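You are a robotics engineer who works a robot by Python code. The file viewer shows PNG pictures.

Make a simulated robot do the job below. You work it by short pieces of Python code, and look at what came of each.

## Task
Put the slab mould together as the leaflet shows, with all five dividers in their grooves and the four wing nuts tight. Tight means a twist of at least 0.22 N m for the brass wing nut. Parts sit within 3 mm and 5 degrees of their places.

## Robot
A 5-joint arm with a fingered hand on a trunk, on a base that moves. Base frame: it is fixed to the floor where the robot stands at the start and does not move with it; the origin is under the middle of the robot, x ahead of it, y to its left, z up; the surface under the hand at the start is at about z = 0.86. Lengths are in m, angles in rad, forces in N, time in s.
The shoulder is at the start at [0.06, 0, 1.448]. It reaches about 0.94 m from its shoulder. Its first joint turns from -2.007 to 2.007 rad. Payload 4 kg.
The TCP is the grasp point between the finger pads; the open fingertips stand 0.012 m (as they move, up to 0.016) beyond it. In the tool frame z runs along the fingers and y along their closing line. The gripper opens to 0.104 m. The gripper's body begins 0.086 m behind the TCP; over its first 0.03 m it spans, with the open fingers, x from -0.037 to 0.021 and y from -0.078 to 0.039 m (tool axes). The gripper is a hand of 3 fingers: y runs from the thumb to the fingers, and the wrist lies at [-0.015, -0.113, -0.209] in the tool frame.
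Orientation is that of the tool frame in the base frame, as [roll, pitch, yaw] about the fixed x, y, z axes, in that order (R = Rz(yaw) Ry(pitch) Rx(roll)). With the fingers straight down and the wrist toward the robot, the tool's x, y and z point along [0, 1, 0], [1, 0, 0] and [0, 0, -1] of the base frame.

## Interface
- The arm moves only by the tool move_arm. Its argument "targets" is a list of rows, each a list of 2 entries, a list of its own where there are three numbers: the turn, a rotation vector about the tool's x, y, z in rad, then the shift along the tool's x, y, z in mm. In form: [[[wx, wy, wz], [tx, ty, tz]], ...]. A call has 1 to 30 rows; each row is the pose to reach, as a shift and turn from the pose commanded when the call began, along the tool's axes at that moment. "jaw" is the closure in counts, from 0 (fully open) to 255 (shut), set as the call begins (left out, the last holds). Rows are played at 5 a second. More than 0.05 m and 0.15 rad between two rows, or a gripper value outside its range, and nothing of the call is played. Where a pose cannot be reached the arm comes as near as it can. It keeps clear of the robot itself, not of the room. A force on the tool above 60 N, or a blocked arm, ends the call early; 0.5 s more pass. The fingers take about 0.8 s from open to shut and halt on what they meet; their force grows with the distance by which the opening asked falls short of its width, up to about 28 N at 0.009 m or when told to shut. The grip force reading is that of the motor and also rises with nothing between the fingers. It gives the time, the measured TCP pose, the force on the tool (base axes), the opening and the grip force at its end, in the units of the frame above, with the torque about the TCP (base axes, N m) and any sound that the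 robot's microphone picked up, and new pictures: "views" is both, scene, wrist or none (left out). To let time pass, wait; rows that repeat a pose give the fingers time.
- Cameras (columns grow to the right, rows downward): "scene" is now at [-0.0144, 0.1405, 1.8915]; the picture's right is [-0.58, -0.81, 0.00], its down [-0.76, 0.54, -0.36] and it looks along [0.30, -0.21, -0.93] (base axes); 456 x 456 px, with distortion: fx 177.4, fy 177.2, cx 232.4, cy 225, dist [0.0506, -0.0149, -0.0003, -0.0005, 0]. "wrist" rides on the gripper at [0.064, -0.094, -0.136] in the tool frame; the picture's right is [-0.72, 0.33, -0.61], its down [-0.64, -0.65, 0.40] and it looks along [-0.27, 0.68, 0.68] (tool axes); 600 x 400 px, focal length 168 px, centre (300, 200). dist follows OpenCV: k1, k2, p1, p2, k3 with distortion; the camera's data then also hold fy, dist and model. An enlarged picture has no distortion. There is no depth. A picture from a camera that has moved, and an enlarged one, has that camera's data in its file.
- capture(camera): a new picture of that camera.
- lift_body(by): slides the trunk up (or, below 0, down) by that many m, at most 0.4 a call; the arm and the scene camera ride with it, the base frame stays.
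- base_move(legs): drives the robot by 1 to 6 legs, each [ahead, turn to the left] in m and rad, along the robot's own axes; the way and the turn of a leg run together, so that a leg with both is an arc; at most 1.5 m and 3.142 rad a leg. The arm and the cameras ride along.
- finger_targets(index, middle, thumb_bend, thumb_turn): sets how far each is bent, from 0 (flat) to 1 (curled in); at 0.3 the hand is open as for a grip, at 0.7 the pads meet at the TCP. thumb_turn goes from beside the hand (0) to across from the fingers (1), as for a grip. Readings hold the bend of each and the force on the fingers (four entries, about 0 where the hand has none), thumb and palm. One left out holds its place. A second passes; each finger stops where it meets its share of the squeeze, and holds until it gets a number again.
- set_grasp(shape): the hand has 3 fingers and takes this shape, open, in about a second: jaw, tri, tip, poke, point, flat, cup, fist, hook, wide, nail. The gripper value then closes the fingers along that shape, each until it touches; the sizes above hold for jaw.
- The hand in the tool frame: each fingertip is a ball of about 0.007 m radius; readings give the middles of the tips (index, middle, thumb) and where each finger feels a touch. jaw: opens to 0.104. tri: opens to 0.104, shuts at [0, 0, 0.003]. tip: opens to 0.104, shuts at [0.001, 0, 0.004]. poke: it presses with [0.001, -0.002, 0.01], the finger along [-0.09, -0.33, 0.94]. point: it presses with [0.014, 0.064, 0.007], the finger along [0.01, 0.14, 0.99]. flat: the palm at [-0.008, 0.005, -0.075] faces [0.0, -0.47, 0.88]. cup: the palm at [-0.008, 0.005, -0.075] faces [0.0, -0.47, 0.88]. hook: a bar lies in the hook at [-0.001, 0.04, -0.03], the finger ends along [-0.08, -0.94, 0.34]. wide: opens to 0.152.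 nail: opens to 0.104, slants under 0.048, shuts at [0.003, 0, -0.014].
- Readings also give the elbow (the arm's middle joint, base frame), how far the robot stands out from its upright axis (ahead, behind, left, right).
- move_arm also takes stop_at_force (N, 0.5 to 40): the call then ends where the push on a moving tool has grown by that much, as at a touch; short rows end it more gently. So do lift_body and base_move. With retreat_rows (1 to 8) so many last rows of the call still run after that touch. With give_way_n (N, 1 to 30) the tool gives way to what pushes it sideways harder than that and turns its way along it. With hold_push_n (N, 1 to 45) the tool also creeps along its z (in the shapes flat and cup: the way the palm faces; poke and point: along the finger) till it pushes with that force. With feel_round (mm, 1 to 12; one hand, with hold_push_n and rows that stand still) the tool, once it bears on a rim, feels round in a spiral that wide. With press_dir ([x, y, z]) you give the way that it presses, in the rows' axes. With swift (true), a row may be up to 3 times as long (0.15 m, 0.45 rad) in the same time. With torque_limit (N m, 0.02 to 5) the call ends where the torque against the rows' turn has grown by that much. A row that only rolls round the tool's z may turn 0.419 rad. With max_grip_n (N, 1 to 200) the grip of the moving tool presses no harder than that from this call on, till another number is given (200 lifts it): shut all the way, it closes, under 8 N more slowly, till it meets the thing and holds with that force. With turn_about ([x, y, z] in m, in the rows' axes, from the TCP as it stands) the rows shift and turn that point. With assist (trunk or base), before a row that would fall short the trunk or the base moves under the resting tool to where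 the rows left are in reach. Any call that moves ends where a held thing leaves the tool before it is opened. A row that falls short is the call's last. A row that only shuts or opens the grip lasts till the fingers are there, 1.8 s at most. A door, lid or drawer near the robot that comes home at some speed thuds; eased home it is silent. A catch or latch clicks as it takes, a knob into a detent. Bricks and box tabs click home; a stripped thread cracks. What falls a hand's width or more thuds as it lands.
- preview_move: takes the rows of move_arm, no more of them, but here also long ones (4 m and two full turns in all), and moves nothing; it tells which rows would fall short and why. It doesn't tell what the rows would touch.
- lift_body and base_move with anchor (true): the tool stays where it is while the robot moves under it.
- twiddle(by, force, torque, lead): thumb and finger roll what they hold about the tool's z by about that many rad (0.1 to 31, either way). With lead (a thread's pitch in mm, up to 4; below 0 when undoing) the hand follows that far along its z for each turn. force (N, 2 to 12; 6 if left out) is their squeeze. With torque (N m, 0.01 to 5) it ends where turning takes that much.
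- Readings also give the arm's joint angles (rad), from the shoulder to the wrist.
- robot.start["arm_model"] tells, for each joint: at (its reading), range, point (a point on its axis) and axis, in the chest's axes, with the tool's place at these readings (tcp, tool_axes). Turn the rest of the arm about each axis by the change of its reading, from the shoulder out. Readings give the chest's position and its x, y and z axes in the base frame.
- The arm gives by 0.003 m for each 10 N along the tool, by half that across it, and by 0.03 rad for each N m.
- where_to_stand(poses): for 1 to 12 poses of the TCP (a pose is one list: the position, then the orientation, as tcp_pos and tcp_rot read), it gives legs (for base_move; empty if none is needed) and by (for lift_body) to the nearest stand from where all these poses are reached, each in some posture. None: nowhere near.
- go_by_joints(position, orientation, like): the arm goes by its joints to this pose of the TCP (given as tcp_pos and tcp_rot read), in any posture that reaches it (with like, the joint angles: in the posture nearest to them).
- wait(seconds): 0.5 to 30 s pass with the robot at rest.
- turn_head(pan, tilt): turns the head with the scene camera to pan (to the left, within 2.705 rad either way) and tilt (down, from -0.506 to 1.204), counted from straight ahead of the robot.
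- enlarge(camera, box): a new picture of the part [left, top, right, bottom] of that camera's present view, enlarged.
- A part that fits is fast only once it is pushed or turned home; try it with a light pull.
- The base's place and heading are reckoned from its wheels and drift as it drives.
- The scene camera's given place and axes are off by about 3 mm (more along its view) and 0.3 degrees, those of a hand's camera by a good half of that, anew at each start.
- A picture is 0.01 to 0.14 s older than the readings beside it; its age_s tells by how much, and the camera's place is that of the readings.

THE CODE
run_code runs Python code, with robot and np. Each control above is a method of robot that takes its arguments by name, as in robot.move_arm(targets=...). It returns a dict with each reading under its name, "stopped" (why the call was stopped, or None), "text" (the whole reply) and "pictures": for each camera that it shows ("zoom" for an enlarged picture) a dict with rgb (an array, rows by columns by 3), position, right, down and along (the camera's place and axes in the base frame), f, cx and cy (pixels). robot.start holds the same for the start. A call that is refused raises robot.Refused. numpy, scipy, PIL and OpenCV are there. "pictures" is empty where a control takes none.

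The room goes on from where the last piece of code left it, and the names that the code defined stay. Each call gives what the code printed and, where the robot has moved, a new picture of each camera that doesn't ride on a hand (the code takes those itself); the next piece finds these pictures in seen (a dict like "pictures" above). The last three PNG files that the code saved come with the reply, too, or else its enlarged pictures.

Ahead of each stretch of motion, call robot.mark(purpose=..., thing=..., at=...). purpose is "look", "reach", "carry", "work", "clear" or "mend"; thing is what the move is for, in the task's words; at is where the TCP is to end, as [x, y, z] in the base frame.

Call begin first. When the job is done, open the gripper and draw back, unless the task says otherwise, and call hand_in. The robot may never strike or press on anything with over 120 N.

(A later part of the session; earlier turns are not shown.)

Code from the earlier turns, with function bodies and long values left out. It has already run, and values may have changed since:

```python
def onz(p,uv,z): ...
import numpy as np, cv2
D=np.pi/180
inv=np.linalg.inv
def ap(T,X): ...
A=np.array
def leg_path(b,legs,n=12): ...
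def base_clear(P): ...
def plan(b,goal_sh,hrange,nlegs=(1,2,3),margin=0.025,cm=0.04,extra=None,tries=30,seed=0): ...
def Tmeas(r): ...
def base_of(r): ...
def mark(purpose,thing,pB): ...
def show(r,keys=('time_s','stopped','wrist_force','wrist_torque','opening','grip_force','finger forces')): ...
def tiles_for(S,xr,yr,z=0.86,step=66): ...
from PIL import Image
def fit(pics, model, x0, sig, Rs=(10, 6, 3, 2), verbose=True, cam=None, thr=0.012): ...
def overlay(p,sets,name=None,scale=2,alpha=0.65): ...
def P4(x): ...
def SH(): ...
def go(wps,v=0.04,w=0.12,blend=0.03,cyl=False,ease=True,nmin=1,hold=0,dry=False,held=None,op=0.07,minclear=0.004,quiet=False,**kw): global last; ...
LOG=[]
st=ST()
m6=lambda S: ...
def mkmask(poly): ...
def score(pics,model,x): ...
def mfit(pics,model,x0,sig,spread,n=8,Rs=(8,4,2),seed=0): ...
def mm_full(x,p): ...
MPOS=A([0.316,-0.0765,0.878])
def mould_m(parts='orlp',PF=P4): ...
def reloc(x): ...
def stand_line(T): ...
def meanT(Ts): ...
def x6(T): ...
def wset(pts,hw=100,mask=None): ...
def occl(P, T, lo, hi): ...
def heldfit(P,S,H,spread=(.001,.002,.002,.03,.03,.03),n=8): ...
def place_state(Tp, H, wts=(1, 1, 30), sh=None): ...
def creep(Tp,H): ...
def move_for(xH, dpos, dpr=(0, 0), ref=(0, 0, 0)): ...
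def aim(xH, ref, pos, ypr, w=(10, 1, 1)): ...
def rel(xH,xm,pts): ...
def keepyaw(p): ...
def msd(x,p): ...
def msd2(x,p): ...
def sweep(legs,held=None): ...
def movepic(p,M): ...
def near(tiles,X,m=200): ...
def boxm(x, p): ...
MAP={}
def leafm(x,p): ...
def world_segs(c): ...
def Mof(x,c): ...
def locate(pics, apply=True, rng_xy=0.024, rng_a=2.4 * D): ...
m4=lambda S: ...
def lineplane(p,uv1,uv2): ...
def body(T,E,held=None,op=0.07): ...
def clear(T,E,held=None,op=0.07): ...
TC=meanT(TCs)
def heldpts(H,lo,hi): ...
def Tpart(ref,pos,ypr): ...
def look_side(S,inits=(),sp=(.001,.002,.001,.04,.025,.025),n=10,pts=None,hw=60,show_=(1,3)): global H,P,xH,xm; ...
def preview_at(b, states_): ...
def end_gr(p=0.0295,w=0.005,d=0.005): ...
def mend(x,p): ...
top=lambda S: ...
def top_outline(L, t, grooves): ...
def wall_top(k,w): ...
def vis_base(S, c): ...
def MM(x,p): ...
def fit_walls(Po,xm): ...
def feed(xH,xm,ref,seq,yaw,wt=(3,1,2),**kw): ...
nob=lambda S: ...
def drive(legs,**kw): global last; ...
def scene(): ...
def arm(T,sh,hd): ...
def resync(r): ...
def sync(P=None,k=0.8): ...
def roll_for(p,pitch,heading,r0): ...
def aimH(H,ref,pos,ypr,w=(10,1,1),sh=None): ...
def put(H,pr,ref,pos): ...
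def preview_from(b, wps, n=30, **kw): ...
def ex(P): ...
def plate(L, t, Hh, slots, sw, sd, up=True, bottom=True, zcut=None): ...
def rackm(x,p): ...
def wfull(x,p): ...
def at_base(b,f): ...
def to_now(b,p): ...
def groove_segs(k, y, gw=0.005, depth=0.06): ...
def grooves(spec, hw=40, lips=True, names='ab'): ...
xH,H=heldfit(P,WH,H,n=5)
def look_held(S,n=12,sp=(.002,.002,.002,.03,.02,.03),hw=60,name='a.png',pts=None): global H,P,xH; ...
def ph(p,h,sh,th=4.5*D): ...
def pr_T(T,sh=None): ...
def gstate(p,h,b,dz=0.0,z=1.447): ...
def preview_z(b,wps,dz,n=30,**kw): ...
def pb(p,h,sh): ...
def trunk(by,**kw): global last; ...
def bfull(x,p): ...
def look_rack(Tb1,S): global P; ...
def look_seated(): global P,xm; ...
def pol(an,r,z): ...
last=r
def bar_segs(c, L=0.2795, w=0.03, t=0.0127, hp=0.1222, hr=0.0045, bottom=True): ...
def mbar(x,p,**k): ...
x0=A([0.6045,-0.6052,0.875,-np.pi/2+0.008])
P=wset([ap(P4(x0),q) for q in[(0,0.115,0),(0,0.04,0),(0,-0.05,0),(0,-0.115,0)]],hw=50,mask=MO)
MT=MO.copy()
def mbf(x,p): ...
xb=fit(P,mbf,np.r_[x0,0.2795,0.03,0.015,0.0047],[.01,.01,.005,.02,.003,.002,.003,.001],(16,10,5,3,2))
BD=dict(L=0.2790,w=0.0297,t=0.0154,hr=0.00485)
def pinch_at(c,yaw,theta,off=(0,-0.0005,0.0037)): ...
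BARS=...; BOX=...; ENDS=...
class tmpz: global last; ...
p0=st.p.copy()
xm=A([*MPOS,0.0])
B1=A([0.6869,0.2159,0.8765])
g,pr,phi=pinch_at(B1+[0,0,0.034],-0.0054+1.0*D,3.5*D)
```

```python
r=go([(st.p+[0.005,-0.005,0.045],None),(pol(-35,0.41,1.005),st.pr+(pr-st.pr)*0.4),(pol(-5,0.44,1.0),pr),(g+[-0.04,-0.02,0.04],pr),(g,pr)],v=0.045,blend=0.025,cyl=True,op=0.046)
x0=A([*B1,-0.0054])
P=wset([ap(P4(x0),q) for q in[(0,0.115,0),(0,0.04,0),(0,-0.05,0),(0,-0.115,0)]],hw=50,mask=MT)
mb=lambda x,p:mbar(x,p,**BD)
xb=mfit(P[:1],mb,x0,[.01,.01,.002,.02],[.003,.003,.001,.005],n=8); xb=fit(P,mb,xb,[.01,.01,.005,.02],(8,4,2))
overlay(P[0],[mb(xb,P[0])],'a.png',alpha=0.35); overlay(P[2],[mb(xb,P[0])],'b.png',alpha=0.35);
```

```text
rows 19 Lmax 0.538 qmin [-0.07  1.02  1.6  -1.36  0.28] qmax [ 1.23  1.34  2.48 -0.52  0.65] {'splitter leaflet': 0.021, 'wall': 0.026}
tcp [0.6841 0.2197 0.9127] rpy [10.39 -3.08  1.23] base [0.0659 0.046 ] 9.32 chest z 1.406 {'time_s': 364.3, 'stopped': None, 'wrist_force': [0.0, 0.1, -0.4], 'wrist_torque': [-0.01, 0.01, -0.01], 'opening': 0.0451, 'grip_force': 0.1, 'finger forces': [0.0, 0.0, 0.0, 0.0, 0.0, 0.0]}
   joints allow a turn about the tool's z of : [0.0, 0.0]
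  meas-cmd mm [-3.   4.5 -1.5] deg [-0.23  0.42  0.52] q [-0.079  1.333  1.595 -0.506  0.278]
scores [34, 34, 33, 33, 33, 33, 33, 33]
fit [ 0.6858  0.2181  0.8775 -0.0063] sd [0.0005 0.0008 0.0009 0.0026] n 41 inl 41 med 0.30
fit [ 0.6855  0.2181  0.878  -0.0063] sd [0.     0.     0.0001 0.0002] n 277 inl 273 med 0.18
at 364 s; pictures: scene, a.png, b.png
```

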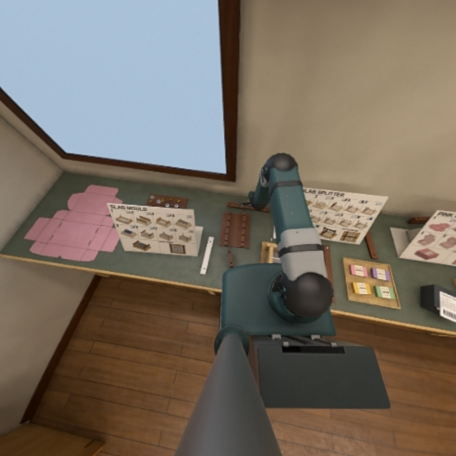

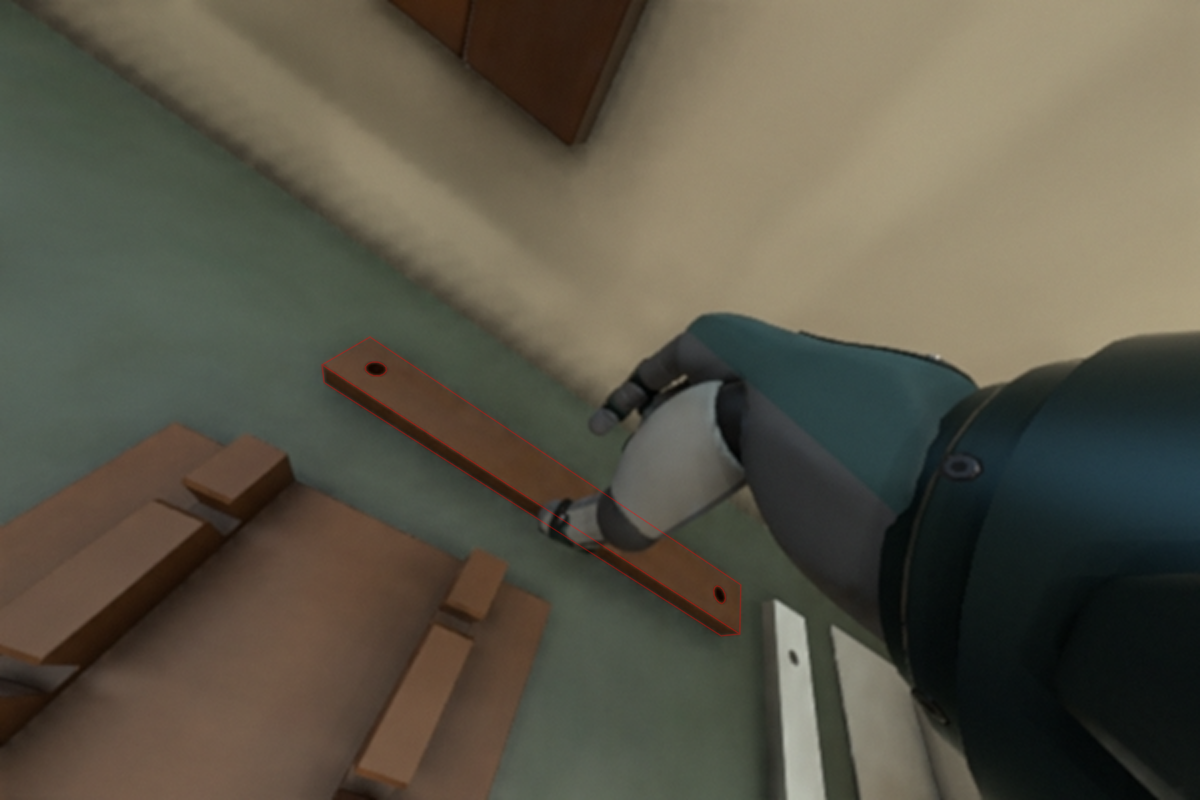

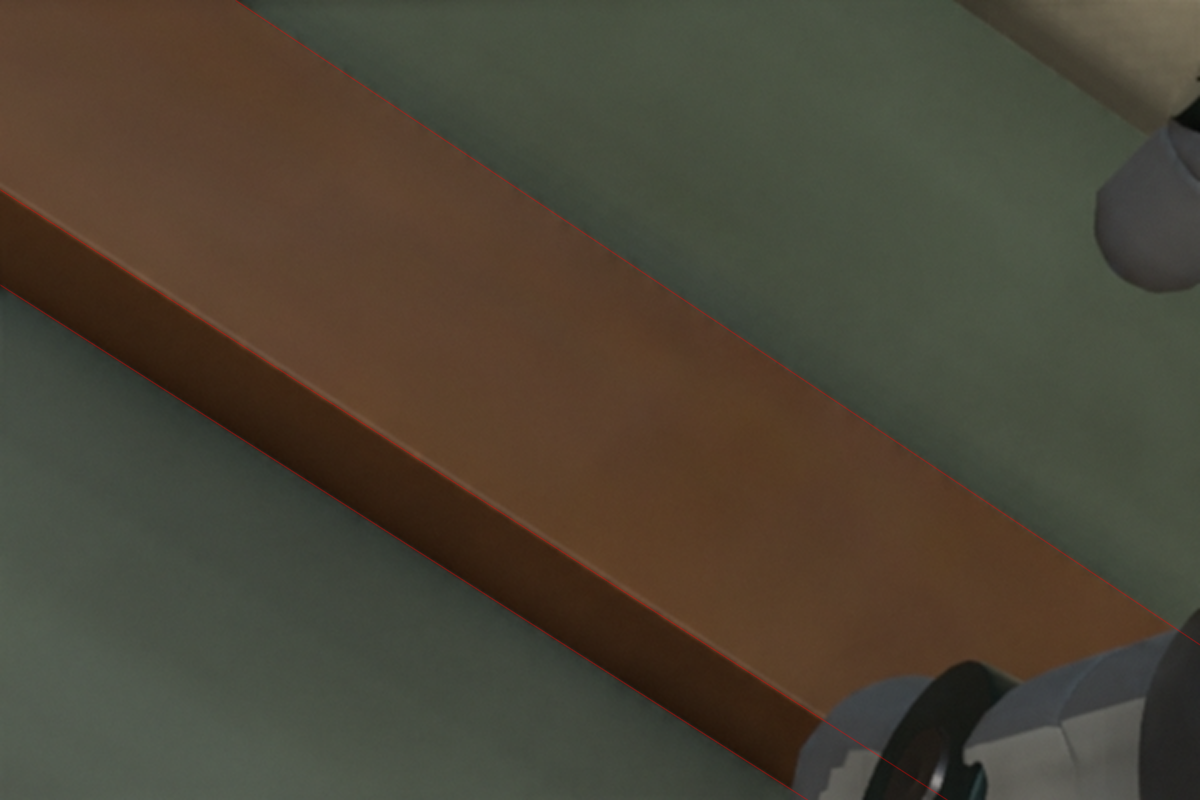

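```python
print([onz(P[0],A(u)/2,0.892).round(3) for u in((474,550),(507,560),(290,455))],onz(P[0],A((551,603))/2,0.874).round(3))
Tbar=P4(xb[:4]); sync(P,0.7); st.base=base_of(last)
g,pr,phi=pinch_at(ap(Tbar,[0,0,-0.006]),xb[3]+1.0*D,3.0*D,off=(0,-0.0015,0.0035)); print(g,phi/D)
r=go([(g+[0,0,0.02],pr),(g,pr)],v=0.008,blend=0.005,op=0.046,stop_at_force=5)
if not r['stopped']:
    r=go([(st.p,None)],jaw=255,max_grip_n=14,quiet=True); show(r); print(r['fingertips'])
    H=inv(Tmeas(r))@Tbar; HP=heldpts(H,*BOX)
    mark('carry','bar',MPOS+[0,0.1438,0.08])
    r=go([(st.p+[0,0,0.03],None),(st.p+[-0.06,-0.01,0.10],None)],v=0.025,blend=0.01,op=0.03,held=HP)
    BARS=bar_segs(ap(inv(H),TC[:3,3]),**BD); PART=BARS
    look_held(BARS,hw=50)
```

```text
[array([0.63 , 0.244, 0.892]), array([0.634, 0.229, 0.892]), array([0.626, 0.324, 0.892])] [0.633 0.196 0.874]
  sync mm [-2.2  3.8 -0.6]
[0.6869 0.2175 0.8755] 10.719567711689297
rows 7 Lmax 0.561 qmin [-0.08  1.34  1.49 -0.51  0.28] qmax [-0.08  1.45  1.59 -0.51  0.29] {'wall': 0.026}
tcp [0.6863 0.2195 0.8743] rpy [10.84 -3.02  0.7 ] base [0.0661 0.0462] 9.32 chest z 1.406 {'time_s': 366.3, 'stopped': None, 'wrist_force': [-0.2, 0.5, 0.0], 'wrist_torque': [-0.01, 0.01, -0.01], 'opening': 0.0451, 'grip_force': 0.1, 'finger forces': [0.0, 0.1, 0.0, 0.0, 0.0, 0.0]}
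   joints allow a turn about the tool's z of : [0.0, 0.0]
  meas-cmd mm [-0.5  2.  -1.2] deg [ 0.12 -0.01  0.06] q [-0.079  1.447  1.489 -0.515  0.29 ]
tcp [0.6863 0.2194 0.8743] rpy [10.84 -3.02  0.64] base [0.0661 0.0462] 9.32 chest z 1.406 {'time_s': 367.8, 'stopped': None, 'wrist_force': [0.0, -0.7, -0.9], 'wrist_torque': [-0.01, 0.03, -0.02], 'opening': 0.0224, 'grip_force': 14.1, 'finger forces': [14.6, 0.0, 0.1, 0.0, 14.6, 0.0]}
   mean force : [0.17, 0.05, 0.09]
   touch : [[0.0023, 0.012, 0.0039], None, [0.0001, -0.0174, 0.0037]]
   joints allow a turn about the tool's z of : [0.0, 0.0]
[[0.0018, 0.0162, 0.0047], [-0.0091, -0.0035, -0.0517], [0.0001, -0.0232, 0.0023]]
rows 7 Lmax 0.556 qmin [-0.08  1.11  1.51 -0.63  0.29] qmax [-0.08  1.42  1.94 -0.51  0.29] {'splitter leaflet': 0.099, 'wall': 0.029}
tcp [0.6271 0.2072 0.9762] rpy [10.79 -3.02  0.87] base [0.0659 0.0462] 9.32 chest z 1.406 {'time_s': 369.6, 'stopped': None, 'wrist_force': [0.3, -0.3, -0.6], 'wrist_torque': [0.03, -0.04, 0.02], 'opening': 0.0216, 'grip_force': 14.3, 'finger forces': [14.1, 0.0, 0.0, 0.0, 14.1, 0.0]}
   touch : [[-0.0001, 0.012, 0.0035], None, [0.0005, -0.017, 0.0025]]
   joints allow a turn about the tool's z of : [0.0, 0.0]
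  meas-cmd mm [ 0.2 -0.2  0.7] deg [ 0.07 -0.02 -0.25] q [-0.086  1.112  1.939 -0.63   0.29 ]
fit [ 0.6217  0.2072  0.9785  0.0125  0.0158 -0.0095] sd [0.     0.0002 0.0001 0.0008 0.0013 0.0018] n 261 inl 255 med 0.23
  scores [210, 210, 210] in-hand change mm [-3.3  1.  -1.3] deg [ 0.84 -0.54  0.7 ] ypr [ 0.72  0.91 -0.54]
at 370 s; pictures: scene, a.png
```

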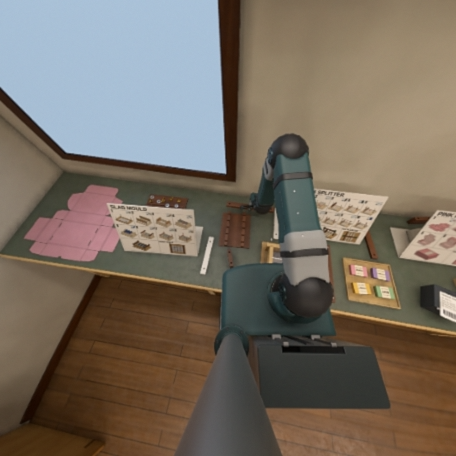

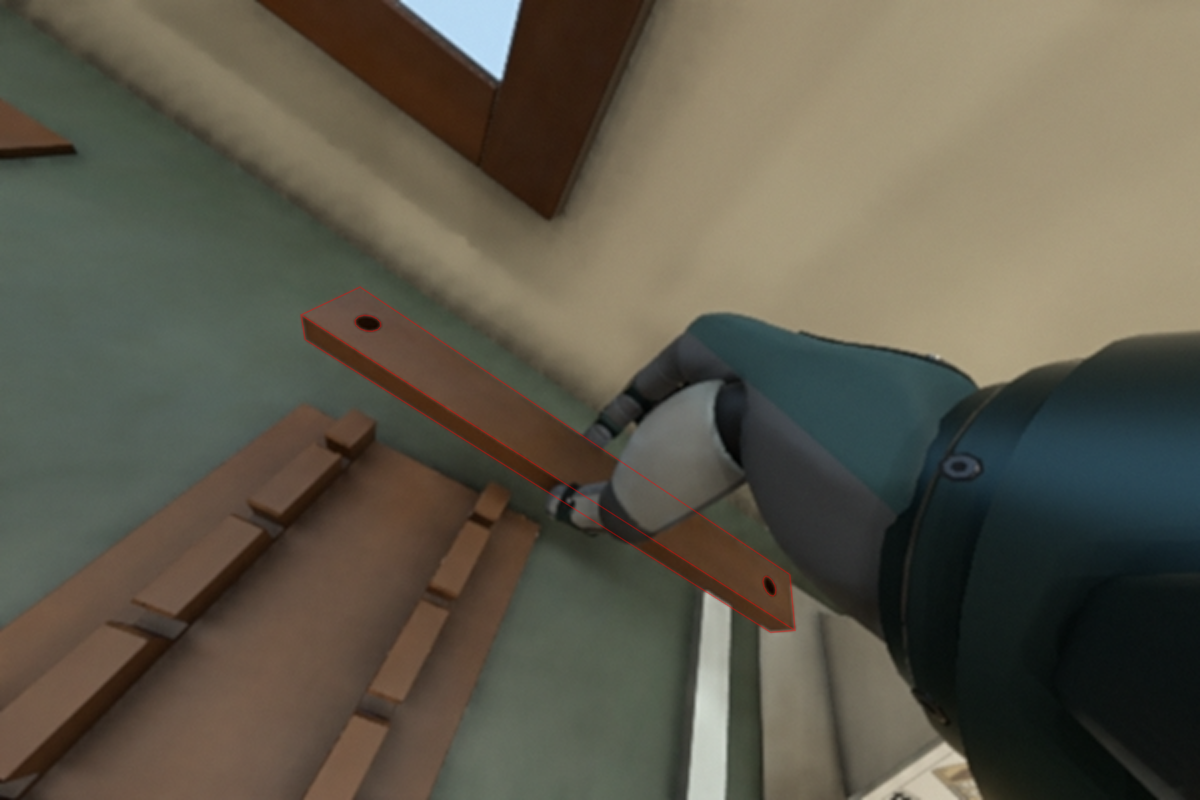

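```python
MAP.pop('bar1',None)
print(list(MAP.keys()))
print(st.p, st.pr, st.base)
print(SH())
import inspect
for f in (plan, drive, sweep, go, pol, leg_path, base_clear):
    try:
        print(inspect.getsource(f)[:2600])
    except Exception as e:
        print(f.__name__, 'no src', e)
```

```text
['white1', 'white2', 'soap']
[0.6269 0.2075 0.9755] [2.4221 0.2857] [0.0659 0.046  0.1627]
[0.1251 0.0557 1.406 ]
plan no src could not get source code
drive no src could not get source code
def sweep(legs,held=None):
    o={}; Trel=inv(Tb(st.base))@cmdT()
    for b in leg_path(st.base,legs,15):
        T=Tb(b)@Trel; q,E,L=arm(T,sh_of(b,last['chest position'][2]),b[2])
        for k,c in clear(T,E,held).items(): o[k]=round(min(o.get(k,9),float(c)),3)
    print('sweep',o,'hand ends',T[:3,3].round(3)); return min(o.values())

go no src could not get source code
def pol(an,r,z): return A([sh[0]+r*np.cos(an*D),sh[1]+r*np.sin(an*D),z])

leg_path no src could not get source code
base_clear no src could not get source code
at 370 s; pictures: none, as the robot has not moved
```

```python
import os,re,glob
fs=sorted(glob.glob('/workdir/runs/start0/lib*.py'),key=lambda s:int(re.findall(r'lib(\d*)',s)[0] or 0))
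print([(os.path.basename(f),os.path.getsize(f)) for f in fs])
def src(name):
    out=None
    for f in fs:
        t=open(f).read()
        for m in re.finditer(r'^def '+name+r'\(.*?(?=^\S)',t+'\nX',re.S|re.M):
            out=(os.path.basename(f),m.group(0))
    return out
for n in ['plan','drive','go','leg_path','base_clear','clear','arm','check']:
    s=src(n); print('#',s[0] if s else None); print(s[1] if s else n)
```

```text
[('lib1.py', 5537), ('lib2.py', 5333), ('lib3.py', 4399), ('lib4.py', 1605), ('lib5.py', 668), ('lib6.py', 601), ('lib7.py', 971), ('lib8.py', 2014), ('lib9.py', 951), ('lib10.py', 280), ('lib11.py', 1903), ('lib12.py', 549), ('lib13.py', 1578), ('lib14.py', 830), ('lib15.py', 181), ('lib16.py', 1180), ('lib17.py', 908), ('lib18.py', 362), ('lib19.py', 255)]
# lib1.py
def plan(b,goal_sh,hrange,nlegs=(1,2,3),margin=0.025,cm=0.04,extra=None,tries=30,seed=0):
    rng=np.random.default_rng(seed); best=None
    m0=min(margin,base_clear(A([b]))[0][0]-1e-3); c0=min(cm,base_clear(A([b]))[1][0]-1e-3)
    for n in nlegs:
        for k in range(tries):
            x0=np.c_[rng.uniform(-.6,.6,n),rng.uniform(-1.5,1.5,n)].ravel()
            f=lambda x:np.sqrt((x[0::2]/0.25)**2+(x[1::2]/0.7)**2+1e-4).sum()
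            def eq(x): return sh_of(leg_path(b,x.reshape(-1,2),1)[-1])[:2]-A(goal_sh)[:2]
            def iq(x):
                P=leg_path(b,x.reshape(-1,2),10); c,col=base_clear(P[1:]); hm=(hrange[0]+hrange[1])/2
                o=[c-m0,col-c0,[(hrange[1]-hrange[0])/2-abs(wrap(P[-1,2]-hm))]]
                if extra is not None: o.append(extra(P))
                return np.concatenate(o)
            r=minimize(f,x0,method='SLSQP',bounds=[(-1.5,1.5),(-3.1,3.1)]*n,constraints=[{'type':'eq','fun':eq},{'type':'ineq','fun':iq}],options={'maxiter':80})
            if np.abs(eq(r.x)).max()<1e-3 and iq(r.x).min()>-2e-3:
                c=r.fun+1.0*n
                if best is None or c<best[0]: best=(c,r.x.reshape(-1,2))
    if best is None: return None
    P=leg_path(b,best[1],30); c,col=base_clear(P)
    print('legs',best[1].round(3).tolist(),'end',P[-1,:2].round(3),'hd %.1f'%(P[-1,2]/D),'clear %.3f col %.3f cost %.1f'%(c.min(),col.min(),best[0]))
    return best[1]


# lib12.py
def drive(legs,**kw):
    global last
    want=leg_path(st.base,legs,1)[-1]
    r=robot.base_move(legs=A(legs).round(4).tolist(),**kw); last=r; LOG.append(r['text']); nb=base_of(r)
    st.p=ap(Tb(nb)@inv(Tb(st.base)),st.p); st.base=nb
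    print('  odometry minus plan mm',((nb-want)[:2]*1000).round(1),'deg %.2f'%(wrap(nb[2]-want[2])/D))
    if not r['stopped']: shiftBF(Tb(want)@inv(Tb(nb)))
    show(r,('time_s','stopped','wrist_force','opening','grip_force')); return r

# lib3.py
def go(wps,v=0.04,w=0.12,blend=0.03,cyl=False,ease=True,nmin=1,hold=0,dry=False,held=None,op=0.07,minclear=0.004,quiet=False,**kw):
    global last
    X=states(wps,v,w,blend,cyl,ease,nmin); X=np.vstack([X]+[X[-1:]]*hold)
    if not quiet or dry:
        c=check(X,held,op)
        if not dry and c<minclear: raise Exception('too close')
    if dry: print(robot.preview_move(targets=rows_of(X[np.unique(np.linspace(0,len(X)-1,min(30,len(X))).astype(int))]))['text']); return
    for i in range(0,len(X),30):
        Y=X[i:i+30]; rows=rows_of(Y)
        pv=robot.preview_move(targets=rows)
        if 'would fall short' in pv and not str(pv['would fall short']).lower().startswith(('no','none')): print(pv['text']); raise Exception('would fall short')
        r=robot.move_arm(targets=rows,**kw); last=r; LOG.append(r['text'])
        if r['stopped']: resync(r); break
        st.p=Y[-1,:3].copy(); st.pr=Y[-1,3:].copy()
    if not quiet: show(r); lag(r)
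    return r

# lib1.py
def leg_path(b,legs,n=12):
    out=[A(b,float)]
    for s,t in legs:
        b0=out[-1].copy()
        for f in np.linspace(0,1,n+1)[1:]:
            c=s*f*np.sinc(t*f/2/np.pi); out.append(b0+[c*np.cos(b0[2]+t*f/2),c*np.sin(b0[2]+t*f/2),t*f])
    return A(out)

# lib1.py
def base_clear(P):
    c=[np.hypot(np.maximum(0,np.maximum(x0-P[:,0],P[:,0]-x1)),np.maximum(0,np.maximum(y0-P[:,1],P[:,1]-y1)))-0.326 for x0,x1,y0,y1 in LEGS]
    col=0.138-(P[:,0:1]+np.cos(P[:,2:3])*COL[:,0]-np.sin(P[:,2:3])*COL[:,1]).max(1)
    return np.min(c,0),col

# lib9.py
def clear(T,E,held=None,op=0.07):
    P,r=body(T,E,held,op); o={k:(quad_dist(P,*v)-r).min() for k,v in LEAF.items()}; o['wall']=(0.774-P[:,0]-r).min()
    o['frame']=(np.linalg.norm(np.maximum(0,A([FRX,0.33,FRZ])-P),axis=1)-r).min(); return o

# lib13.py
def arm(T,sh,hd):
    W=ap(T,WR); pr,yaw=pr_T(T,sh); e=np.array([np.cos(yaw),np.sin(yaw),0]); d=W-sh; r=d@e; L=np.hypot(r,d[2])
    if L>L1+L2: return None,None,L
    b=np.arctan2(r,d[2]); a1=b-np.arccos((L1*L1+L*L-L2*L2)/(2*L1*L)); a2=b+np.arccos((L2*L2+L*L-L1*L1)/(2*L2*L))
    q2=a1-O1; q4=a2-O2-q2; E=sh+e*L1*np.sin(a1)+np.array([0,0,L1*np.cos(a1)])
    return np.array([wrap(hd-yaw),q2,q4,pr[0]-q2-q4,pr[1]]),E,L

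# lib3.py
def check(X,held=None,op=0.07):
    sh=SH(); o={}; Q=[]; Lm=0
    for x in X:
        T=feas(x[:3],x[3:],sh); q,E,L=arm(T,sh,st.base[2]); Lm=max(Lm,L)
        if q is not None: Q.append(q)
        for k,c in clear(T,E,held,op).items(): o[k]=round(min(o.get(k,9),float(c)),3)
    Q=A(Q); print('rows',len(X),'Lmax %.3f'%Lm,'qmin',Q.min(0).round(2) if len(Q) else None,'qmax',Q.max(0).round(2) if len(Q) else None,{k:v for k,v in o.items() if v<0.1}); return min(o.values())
at 370 s; pictures: none, as the robot has not moved
```

```python
Tp=Tpart(ENDS[1],MPOS+[0,0.1438,0.082],(-90,0,0))
o,e=stand_line(Tp@inv(H)); print(o,e,np.arctan2(e[1],e[0])/D)
for r in (0.6,0.65,0.68,0.7,0.72,0.74,0.76):
    s=o-e*r
    out=[]
    for hd in (-30,-15,0,15,30):
        b=A([s[0]-0.06*np.cos(hd*D),s[1]-0.06*np.sin(hd*D),hd*D]); c,col=base_clear(A([b])); out.append((hd,round(c[0],3),round(col[0],3)))
    T=Tp@inv(H); Ls=[round(arm(T,A([s[0],s[1],z]),0)[2],3) for z in (1.3,1.35,1.406)]
    print(r,s[:2].round(3),out,Ls)
print(H.round(3), ENDS)
```

```text
[0.2928 0.058  1.1713] [ 0.2192 -0.9757  0.    ] -77.33680472278598
0.6 [0.161 0.643] [(-30, np.float64(-0.09), np.float64(0.005)), (-15, np.float64(-0.101), np.float64(0.046)), (0, np.float64(-0.114), np.float64(0.082)), (15, np.float64(-0.129), np.float64(0.046)), (30, np.float64(-0.144), np.float64(0.005))] [np.float64(0.487), np.float64(0.503), np.float64(0.525)]
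0.65 [0.15  0.692] [(-30, np.float64(-0.041), np.float64(0.016)), (-15, np.float64(-0.052), np.float64(0.057)), (0, np.float64(-0.066), np.float64(0.093)), (15, np.float64(-0.08), np.float64(0.057)), (30, np.float64(-0.096), np.float64(0.016))] [np.float64(0.535), np.float64(0.55), np.float64(0.57)]
0.68 [0.144 0.721] [(-30, np.float64(-0.011), np.float64(0.023)), (-15, np.float64(-0.023), np.float64(0.063)), (0, np.float64(-0.036), np.float64(0.099)), (15, np.float64(-0.051), np.float64(0.063)), (30, np.float64(-0.067), np.float64(0.023))] [np.float64(0.565), np.float64(0.578), np.float64(0.598)]
0.7 [0.139 0.741] [(-30, np.float64(0.009), np.float64(0.027)), (-15, np.float64(-0.003), np.float64(0.068)), (0, np.float64(-0.017), np.float64(0.104)), (15, np.float64(-0.032), np.float64(0.068)), (30, np.float64(-0.047), np.float64(0.027))] [np.float64(0.584), np.float64(0.597), np.float64(0.616)]
0.72 [0.135 0.761] [(-30, np.float64(0.028), np.float64(0.031)), (-15, np.float64(0.017), np.float64(0.072)), (0, np.float64(0.003), np.float64(0.108)), (15, np.float64(-0.012), np.float64(0.072)), (30, np.float64(-0.028), np.float64(0.031))] [np.float64(0.604), np.float64(0.616), np.float64(0.635)]
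0.74 [0.131 0.78 ] [(-30, np.float64(0.048), np.float64(0.036)), (-15, np.float64(0.037), np.float64(0.076)), (0, np.float64(0.023), np.float64(0.112)), (15, np.float64(0.008), np.float64(0.076)), (30, np.float64(-0.008), np.float64(0.036))] [np.float64(0.623), np.float64(0.635), np.float64(0.653)]
0.76 [0.126 0.8  ] [(-30, np.float64(0.068), np.float64(0.04)), (-15, np.float64(0.056), np.float64(0.081)), (0, np.float64(0.043), np.float64(0.117)), (15, np.float64(0.027), np.float64(0.081)), (30, np.float64(0.012), np.float64(0.04))] [np.float64(0.643), np.float64(0.655), np.float64(0.672)]
[[-0.013  0.985  0.174  0.   ]
 [ 0.999  0.006  0.043 -0.004]
 [ 0.041  0.174 -0.984 -0.003]
 [ 0.     0.     0.     1.   ]] [(0, 0.1222, -0.0154), (0, 0, -0.0154), (0, -0.1222, -0.0154)]
at 370 s; pictures: none, as the robot has not moved
```

```python
sh=SH()
L2g=plan(st.base,[0.131,0.78],(-30*D,0*D),nlegs=(3,4),margin=0.025,cm=0.035,tries=25)
for b in leg_path(st.base,L2g,1): print(b[:2].round(3),round(b[2]/D,1))
print(src('heldpts'), src('preview_from'))
print(BOX, np.shape(HP))
```

```text
legs [[-0.259, 1.282], [0.566, 0.521], [0.517, -2.007]] end [0.071 0.782] hd -2.3 clear 0.025 col 0.096 cost 11.0
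[0.066 0.046] 9.3
[-0.102 -0.128] 82.8
[-0.177  0.426] 112.7
[0.071 0.782] -2.3
None None
((-0.015, -0.14, -0.0155), (0.015, 0.14, 0)) (28, 3)
at 370 s; pictures: none, as the robot has not moved
```

```python
sh=SH(); hd=st.base[2]/D
wps=[(pol(14,0.50,1.04),None),(pol(-20,0.44,1.05),None),(pol(hd-75,0.43,1.05),None)]
go(wps,v=0.045,cyl=True,dry=True,held=HP,op=0.03)
p0,pr0=st.p.copy(),st.pr.copy()
st.p=wps[-1][0]; sweep(L2g,HP); st.p=p0
S=scene(); print(S['along'].round(2), {k:v for k,v in last.items() if 'head' in k})
Image.fromarray(cv2.resize(S['rgb'],None,fx=2,fy=2,interpolation=cv2.INTER_CUBIC)).save('a.png')
```

```text
rows 18 Lmax 0.443 qmin [-0.07  0.85  1.98 -0.78  0.29] qmax [ 1.37  1.07  2.35 -0.62  0.29] {'splitter leaflet': 0.009, 'wall': 0.093}
every row is in reach
fingertips at the last pose, as now bent (base frame): [[-0.132, -0.37, 1.045], [-0.137, -0.341, 1.103], [-0.11, -0.338, 1.044]]
sweep {'mould leaflet': -0.001, 'splitter leaflet': 0.132, 'mailer leaflet': 0.341, 'wall': 0.286, 'frame': 0.349} hand ends [0.225 0.36  1.05 ]
[ 0.45  0.07 -0.89] {'robot x, y, heading': [-0.0334, 0.0854, -0.583], 'head pan, tilt': [0.0, 1.1]}
at 370 s; pictures: scene, a.png
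```

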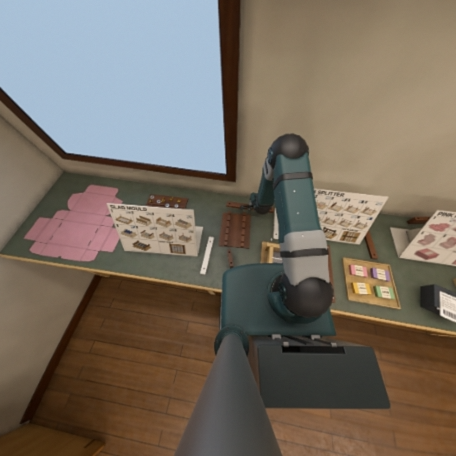

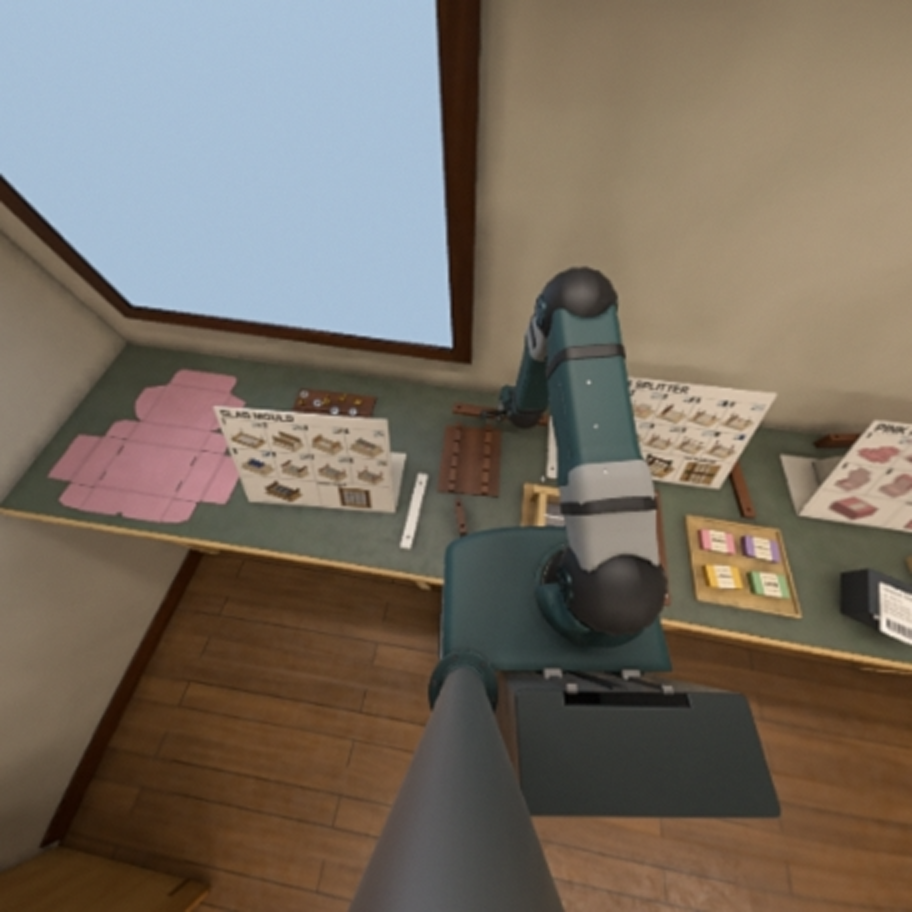

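```python
wps=[(pol(15,0.46,1.03),None),(pol(0,0.415,1.04),None),(pol(-35,0.415,1.04),None),(pol(hd-88,0.415,1.04),None)]
go(wps,v=0.045,cyl=True,dry=True,held=HP,op=0.03)
p0,pr0=st.p.copy(),st.pr.copy()
st.p=wps[-1][0]; sweep(L2g,HP); st.p=p0
```

```text
rows 19 Lmax 0.438 qmin [-0.08  0.88  2.   -0.84  0.29] qmax [ 1.59  1.07  2.38 -0.65  0.29] {'splitter leaflet': 0.027}
every row is in reach
fingertips at the last pose, as now bent (base frame): [[-0.215, -0.314, 1.035], [-0.213, -0.284, 1.093], [-0.186, -0.287, 1.034]]
sweep {'mould leaflet': 0.044, 'splitter leaflet': 0.174, 'mailer leaflet': 0.34, 'wall': 0.34, 'frame': 0.408} hand ends [0.129 0.365 1.04 ]
at 370 s; pictures: scene
```

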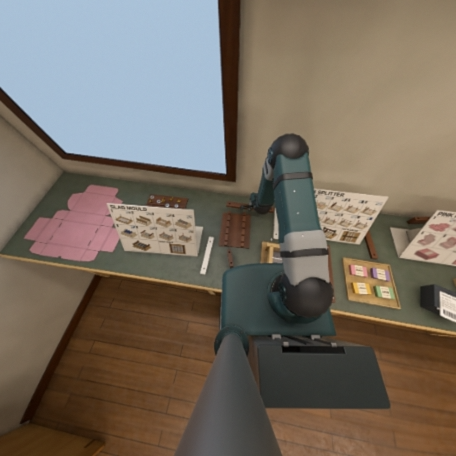

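```python
mark('carry','left clamp bar',MPOS+[0,0.1438,0.112])
r=go(wps,v=0.045,cyl=True,held=HP,op=0.03)
r=drive(L2g[:2])
S=scene(); Image.fromarray(cv2.resize(S['rgb'],None,fx=2,fy=2,interpolation=cv2.INTER_CUBIC)).save('a.png')
print(st.base, src('tiles_for'))
```

```text
rows 19 Lmax 0.438 qmin [-0.08  0.88  2.   -0.84  0.29] qmax [ 1.59  1.07  2.38 -0.65  0.29] {'splitter leaflet': 0.027}
tcp [ 0.2071 -0.35    1.0381] rpy [ 10.61  -3.02 -94.8 ] base [0.0659 0.0459] 9.32 chest z 1.406 {'time_s': 373.9, 'stopped': None, 'wrist_force': [-0.3, -0.1, -0.8], 'wrist_torque': [-0.02, -0.02, 0.01], 'opening': 0.0213, 'grip_force': 14.1, 'finger forces': [13.9, 0.0, 0.1, 0.0, 14.0, 0.1]}
   touch : [[-0.0002, 0.0122, 0.004], None, [0.0006, -0.0186, 0.0029]]
   joints allow a turn about the tool's z of : [0.0, 0.0]
  meas-cmd mm [ 0.5  1.2 -1.9] deg [-0.01  0.11  0.28] q [ 1.592  0.885  2.379 -0.841  0.284]
  odometry minus plan mm [-5.2  8.3] deg 1.78
tcp [0.1765 0.654  1.0393] rpy [10.44 -2.91  8.47] base [-0.1772  0.4259] 112.66 chest z 1.4049 {'time_s': 380.7, 'stopped': None, 'wrist_force': [-0.2, -0.1, -1.1], 'opening': 0.0214, 'grip_force': 14.2}
   touch : [[0.0004, 0.011, 0.0046], None, [0.0008, -0.018, 0.003]]
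[-0.1772  0.4259  1.9663] None
at 381 s; pictures: scene, a.png
```

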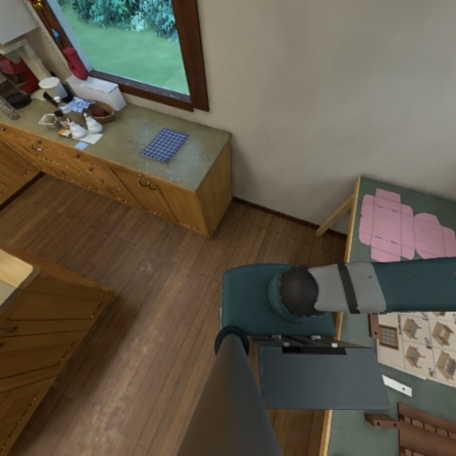

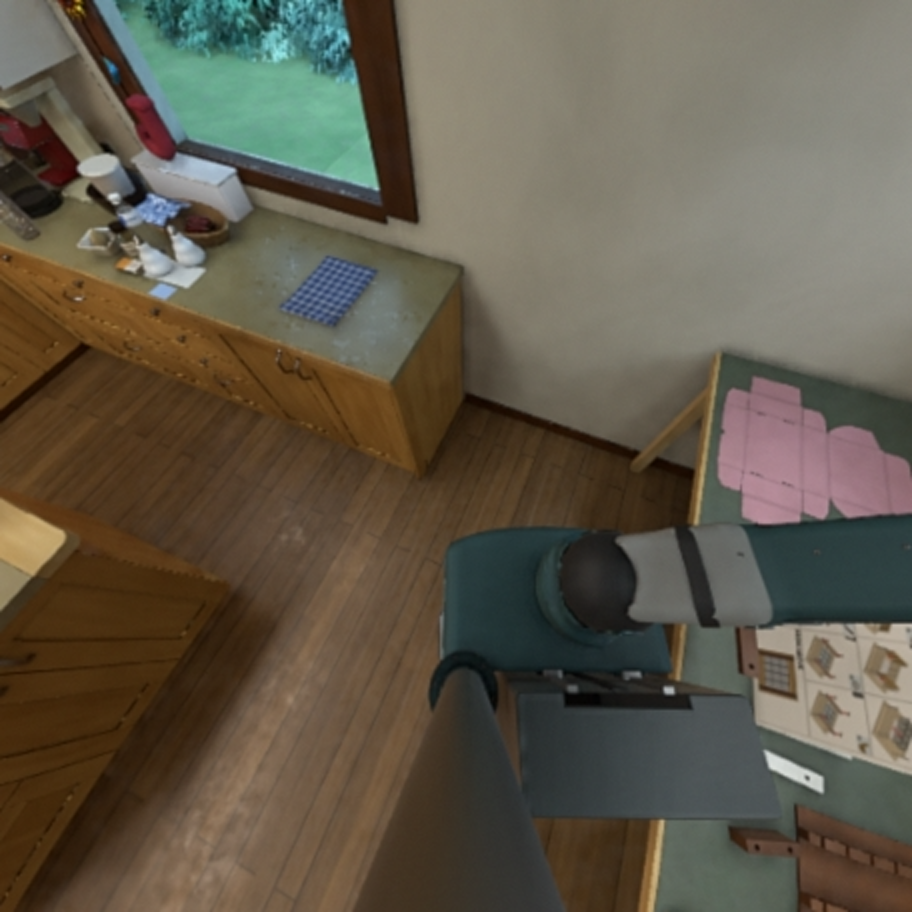

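```python
mark('look','mould',st.p)
r=robot.turn_head(pan=-0.9,tilt=1.1); last=r
S=scene(); Image.fromarray(cv2.resize(S['rgb'],None,fx=2,fy=2,interpolation=cv2.INTER_CUBIC)).save('a.png')
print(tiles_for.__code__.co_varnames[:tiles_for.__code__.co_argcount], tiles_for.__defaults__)
overlay(S,[world_segs(S['position'])],'a.png',alpha=0.5)
```

```text
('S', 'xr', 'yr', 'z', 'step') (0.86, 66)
at 382 s; pictures: scene, a.png
```

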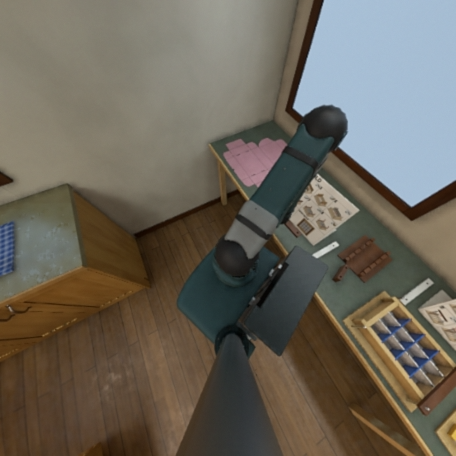

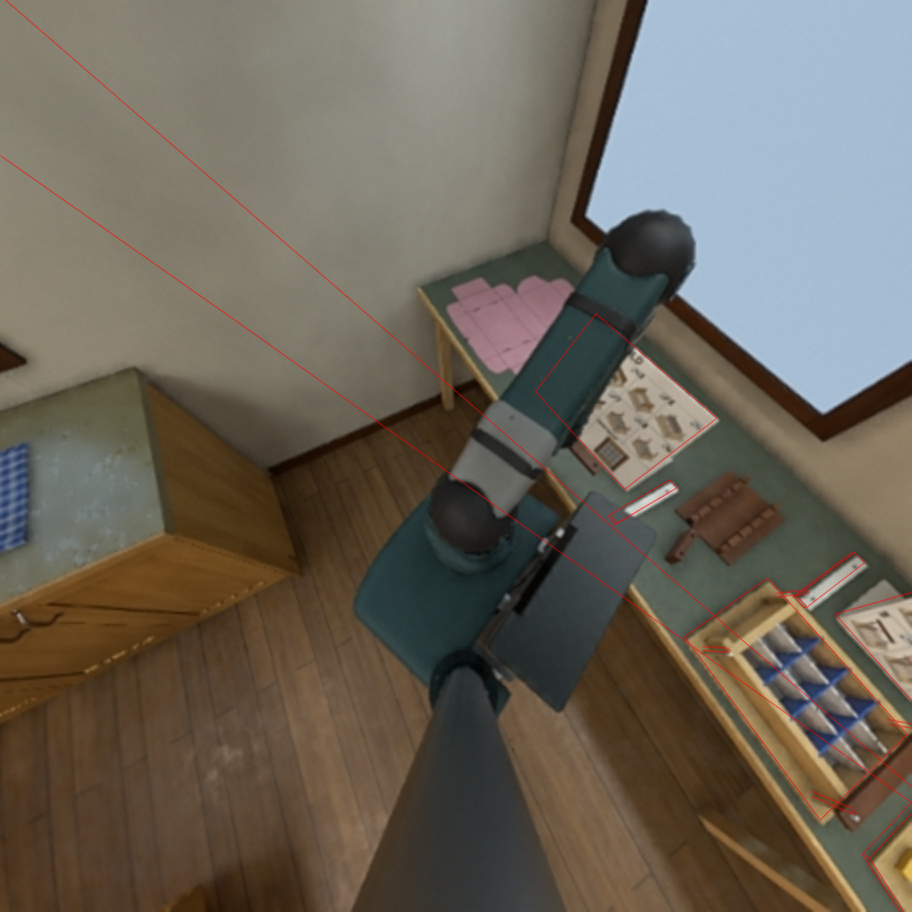

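```python
tl=tiles_for(S,(0.17,0.68),(-0.15,0.7)); print(len(tl))
locate(tl); print(st.base[:2].round(4),st.base[2]/D)
L3=plan(st.base,[0.131,0.78],(-30*D,10*D),nlegs=(1,2),margin=0.02,cm=0.035,tries=15)
sweep(L3,HP)
```

```text
7
fit [-0.0007 -0.0067 -0.0025] sd [0.0001 0.0002 0.0003] n 436 inl 373 med 0.40
  seen offset mm [-0.7 -6.7] deg -0.14
[-0.1765  0.4326] 112.80175092320445
legs [[0.513, -2.025]] end [0.071 0.783] hd -3.2 clear 0.026 col 0.105 cost 4.5
sweep {'mould leaflet': 0.044, 'splitter leaflet': 0.477, 'mailer leaflet': 0.998, 'wall': 0.421, 'frame': 0.415} hand ends [0.122 0.365 1.04 ]
at 382 s; pictures: 1127_zoom.png, 1128_zoom.png, 1129_zoom.png
```

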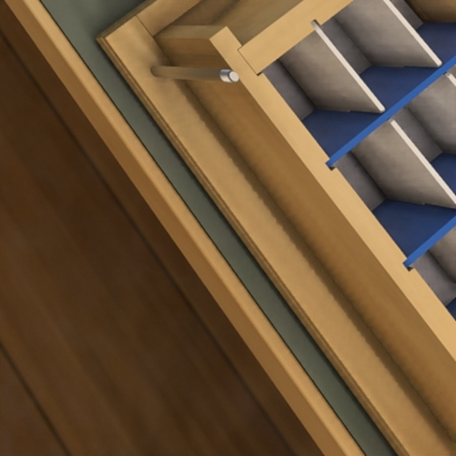

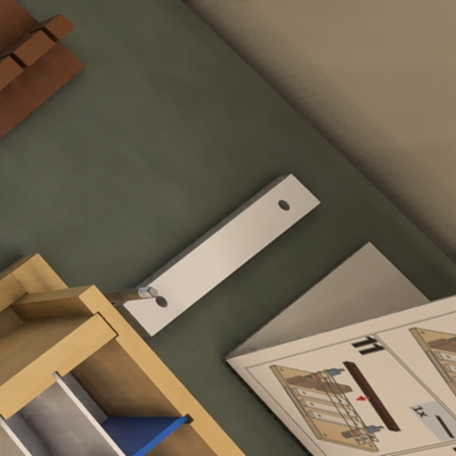

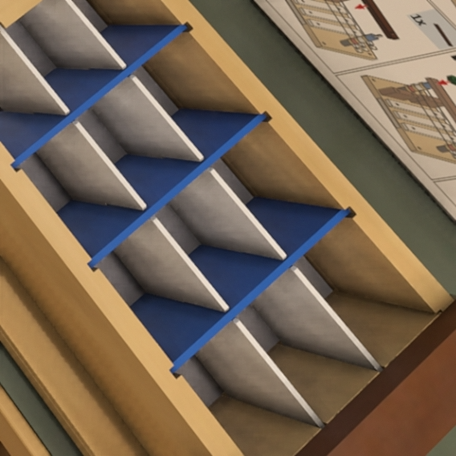

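```python
mark('carry','left clamp bar',MPOS+[0,0.1438,0.112])
r=drive(L3)
S=scene()
tl=tiles_for(S,(0.17,0.68),(-0.15,0.9)); print(len(tl))
locate(tl); print(st.base[:2].round(4),st.base[2]/D, SH())
overlay(S,[world_segs(S['position'])],'a.png',alpha=0.5)
Tp=Tpart(ENDS[1],MPOS+[0,0.1438,0.082],(-90,0,0)); print(creep(Tp,H))
```

```text
odometry minus plan mm [ 2.6 -3.3] deg -2.98
tcp [0.1199 0.3656 1.0392] rpy [  10.44   -3.02 -107.43] base [0.0711 0.7834] -3.23 chest z 1.4054 {'time_s': 387.4, 'stopped': None, 'wrist_force': [0.4, 0.2, -1.2], 'opening': 0.02, 'grip_force': 14.7}
   touch : [[0.0004, 0.0124, 0.0043], None, [-0.0011, -0.0166, 0.0029]]
   cut short : leg 1
8
fit [-0.0047  0.0039  0.0149] sd [0.0002 0.0002 0.0003] n 258 inl 186 med 0.42
  seen offset mm [-4.7  3.9] deg 0.85
[0.0757 0.7794] -4.079695241063794 [0.1355 0.7751 1.4054]
(np.float64(-0.003932213538207336), np.float64(-0.003765515657716714))
at 387 s; pictures: scene, a.png
```

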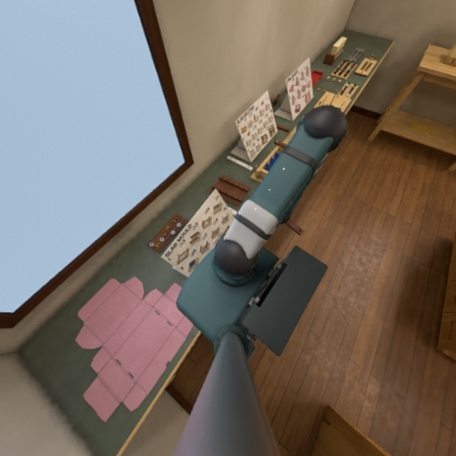

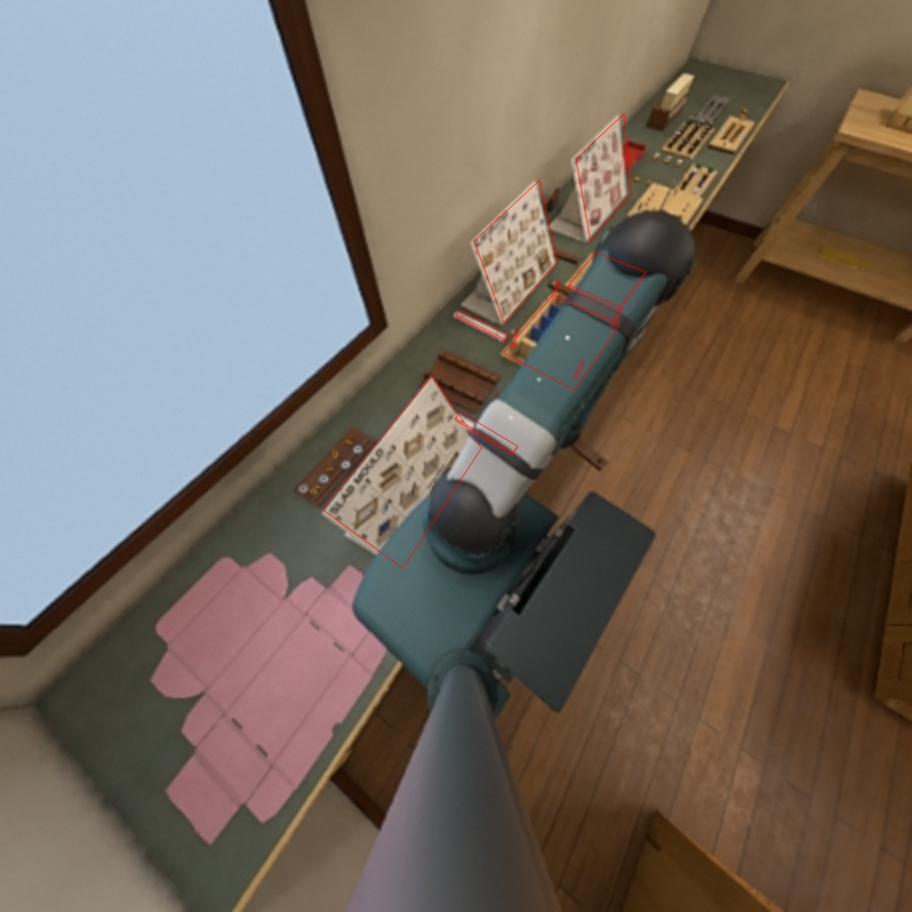

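```python
print(LOG[-1][:900])
pa,pra=aimH(H,ENDS[1],MPOS+[0,0.1438,0.112],(-90,0,0))
go([(pa+[0,0.03,0.03],pra),(pa,pra)],v=0.04,dry=True,held=HP,op=0.03)
```

```text
time_s: 387.4
tcp_pos: [0.207, 0.3002, 1.0392]
tcp_rot: [3.088, -0.182, -1.066]
wrist_force: [0.4, 0.2, -1.2]
wrist_torque: [0.01, 0.0, -0.03]
opening: 0.02
grip_force: 14.7
shape: tip
bend: [0.62, 1.0, 0.59, 1.0]
finger forces: [14.0, 0.0, 0.1, 0.0, 14.0, 0.0]
fingertips: [[0.0003, 0.0157, 0.0042], [-0.0086, -0.0019, -0.0575], [-0.0013, -0.0218, 0.003]]
touch: [[0.0004, 0.0124, 0.0043], -, [-0.0011, -0.0166, 0.0029]]
joint angles: [1.595, 0.883, 0.0, 2.377, 0.0, -0.838, 0.281]
elbow: [0.2876, 0.404, 1.5901]
trunk travel left (down, up): [-0.918, 0.072]
robot x, y, heading: [0.465, 0.6375, -0.832]
stands out: [0.286, 0.286, 0.326, 0.454]
chest position: [0.4633, 0.6337, 1.4054]
chest axes: [[0.6765, -0.7364, -0.0005], [0.7364, 0.6765, 0.0002], [0.0002, -0.0005, 1.0]]
head pan, tilt: [-0.899, 1.1]
cut short: leg 1
aim [0.3162 0.0633 1.0029] [2.434 0.264] part ypr [-90.    -0.23  -0.05]
rows 11 Lmax 0.637 qmin [ 1.28  0.88  1.05 -0.8   0.26] qmax [1.57 1.36 2.34 0.02 0.28] {}
every row is in reach
fingertips at the last pose, as now bent (base frame): [[0.138, -0.063, 0.996], [0.137, -0.035, 1.056], [0.163, -0.034, 0.996]]
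at 387 s; pictures: scene
```

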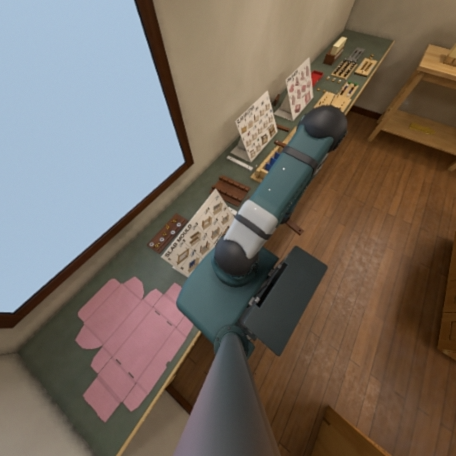

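```python
r=go([(pa+[0,0.03,0.025],pra),(pa,pra)],v=0.04,held=HP,op=0.03)
look_side(BARS,hw=50)
```

```text
rows 11 Lmax 0.637 qmin [ 1.28  0.88  1.05 -0.8   0.26] qmax [1.57 1.36 2.34 0.02 0.28] {}
tcp [0.3161 0.0656 1.0013] rpy [  9.58  -2.35 -89.33] base [0.0747 0.7805] -4.08 chest z 1.4053 {'time_s': 390.0, 'stopped': None, 'wrist_force': [0.3, -0.4, -0.6], 'wrist_torque': [0.0, 0.01, 0.02], 'opening': 0.0199, 'grip_force': 14.3, 'finger forces': [13.5, 0.0, 0.1, 0.0, 13.4, 0.0]}
   touch : [[-0.0002, 0.0124, 0.0039], None, [0.0011, -0.0174, 0.0028]]
   joints allow a turn about the tool's z of : [0.0, 0.0]
  meas-cmd mm [-0.1  2.3 -1.6] deg [0.16 0.2  0.31] q [1.281 1.36  1.056 0.021 0.258]
fit [ 0.315   0.0686  1.003  -1.5681  0.0211  0.0238] sd [0.0002 0.     0.0001 0.0009 0.0013 0.0018] n 259 inl 251 med 0.24
  in-hand change mm [ 1.   0.2 -0.4] deg [ 1.65  1.17 -0.23]
fit [ 0.3165 -0.0793  0.8782 -0.0029] sd [0.0001 0.0001 0.0001 0.0006] n 254 inl 206 med 0.39
  rel mould mm [[120.5, 148.9, 112.0], [-1.6, 148.3, 109.4], [-123.8, 147.7, 106.8]] ypr [-89.68   1.21   1.36]
at 390 s; pictures: scene, a.png, b.png
```

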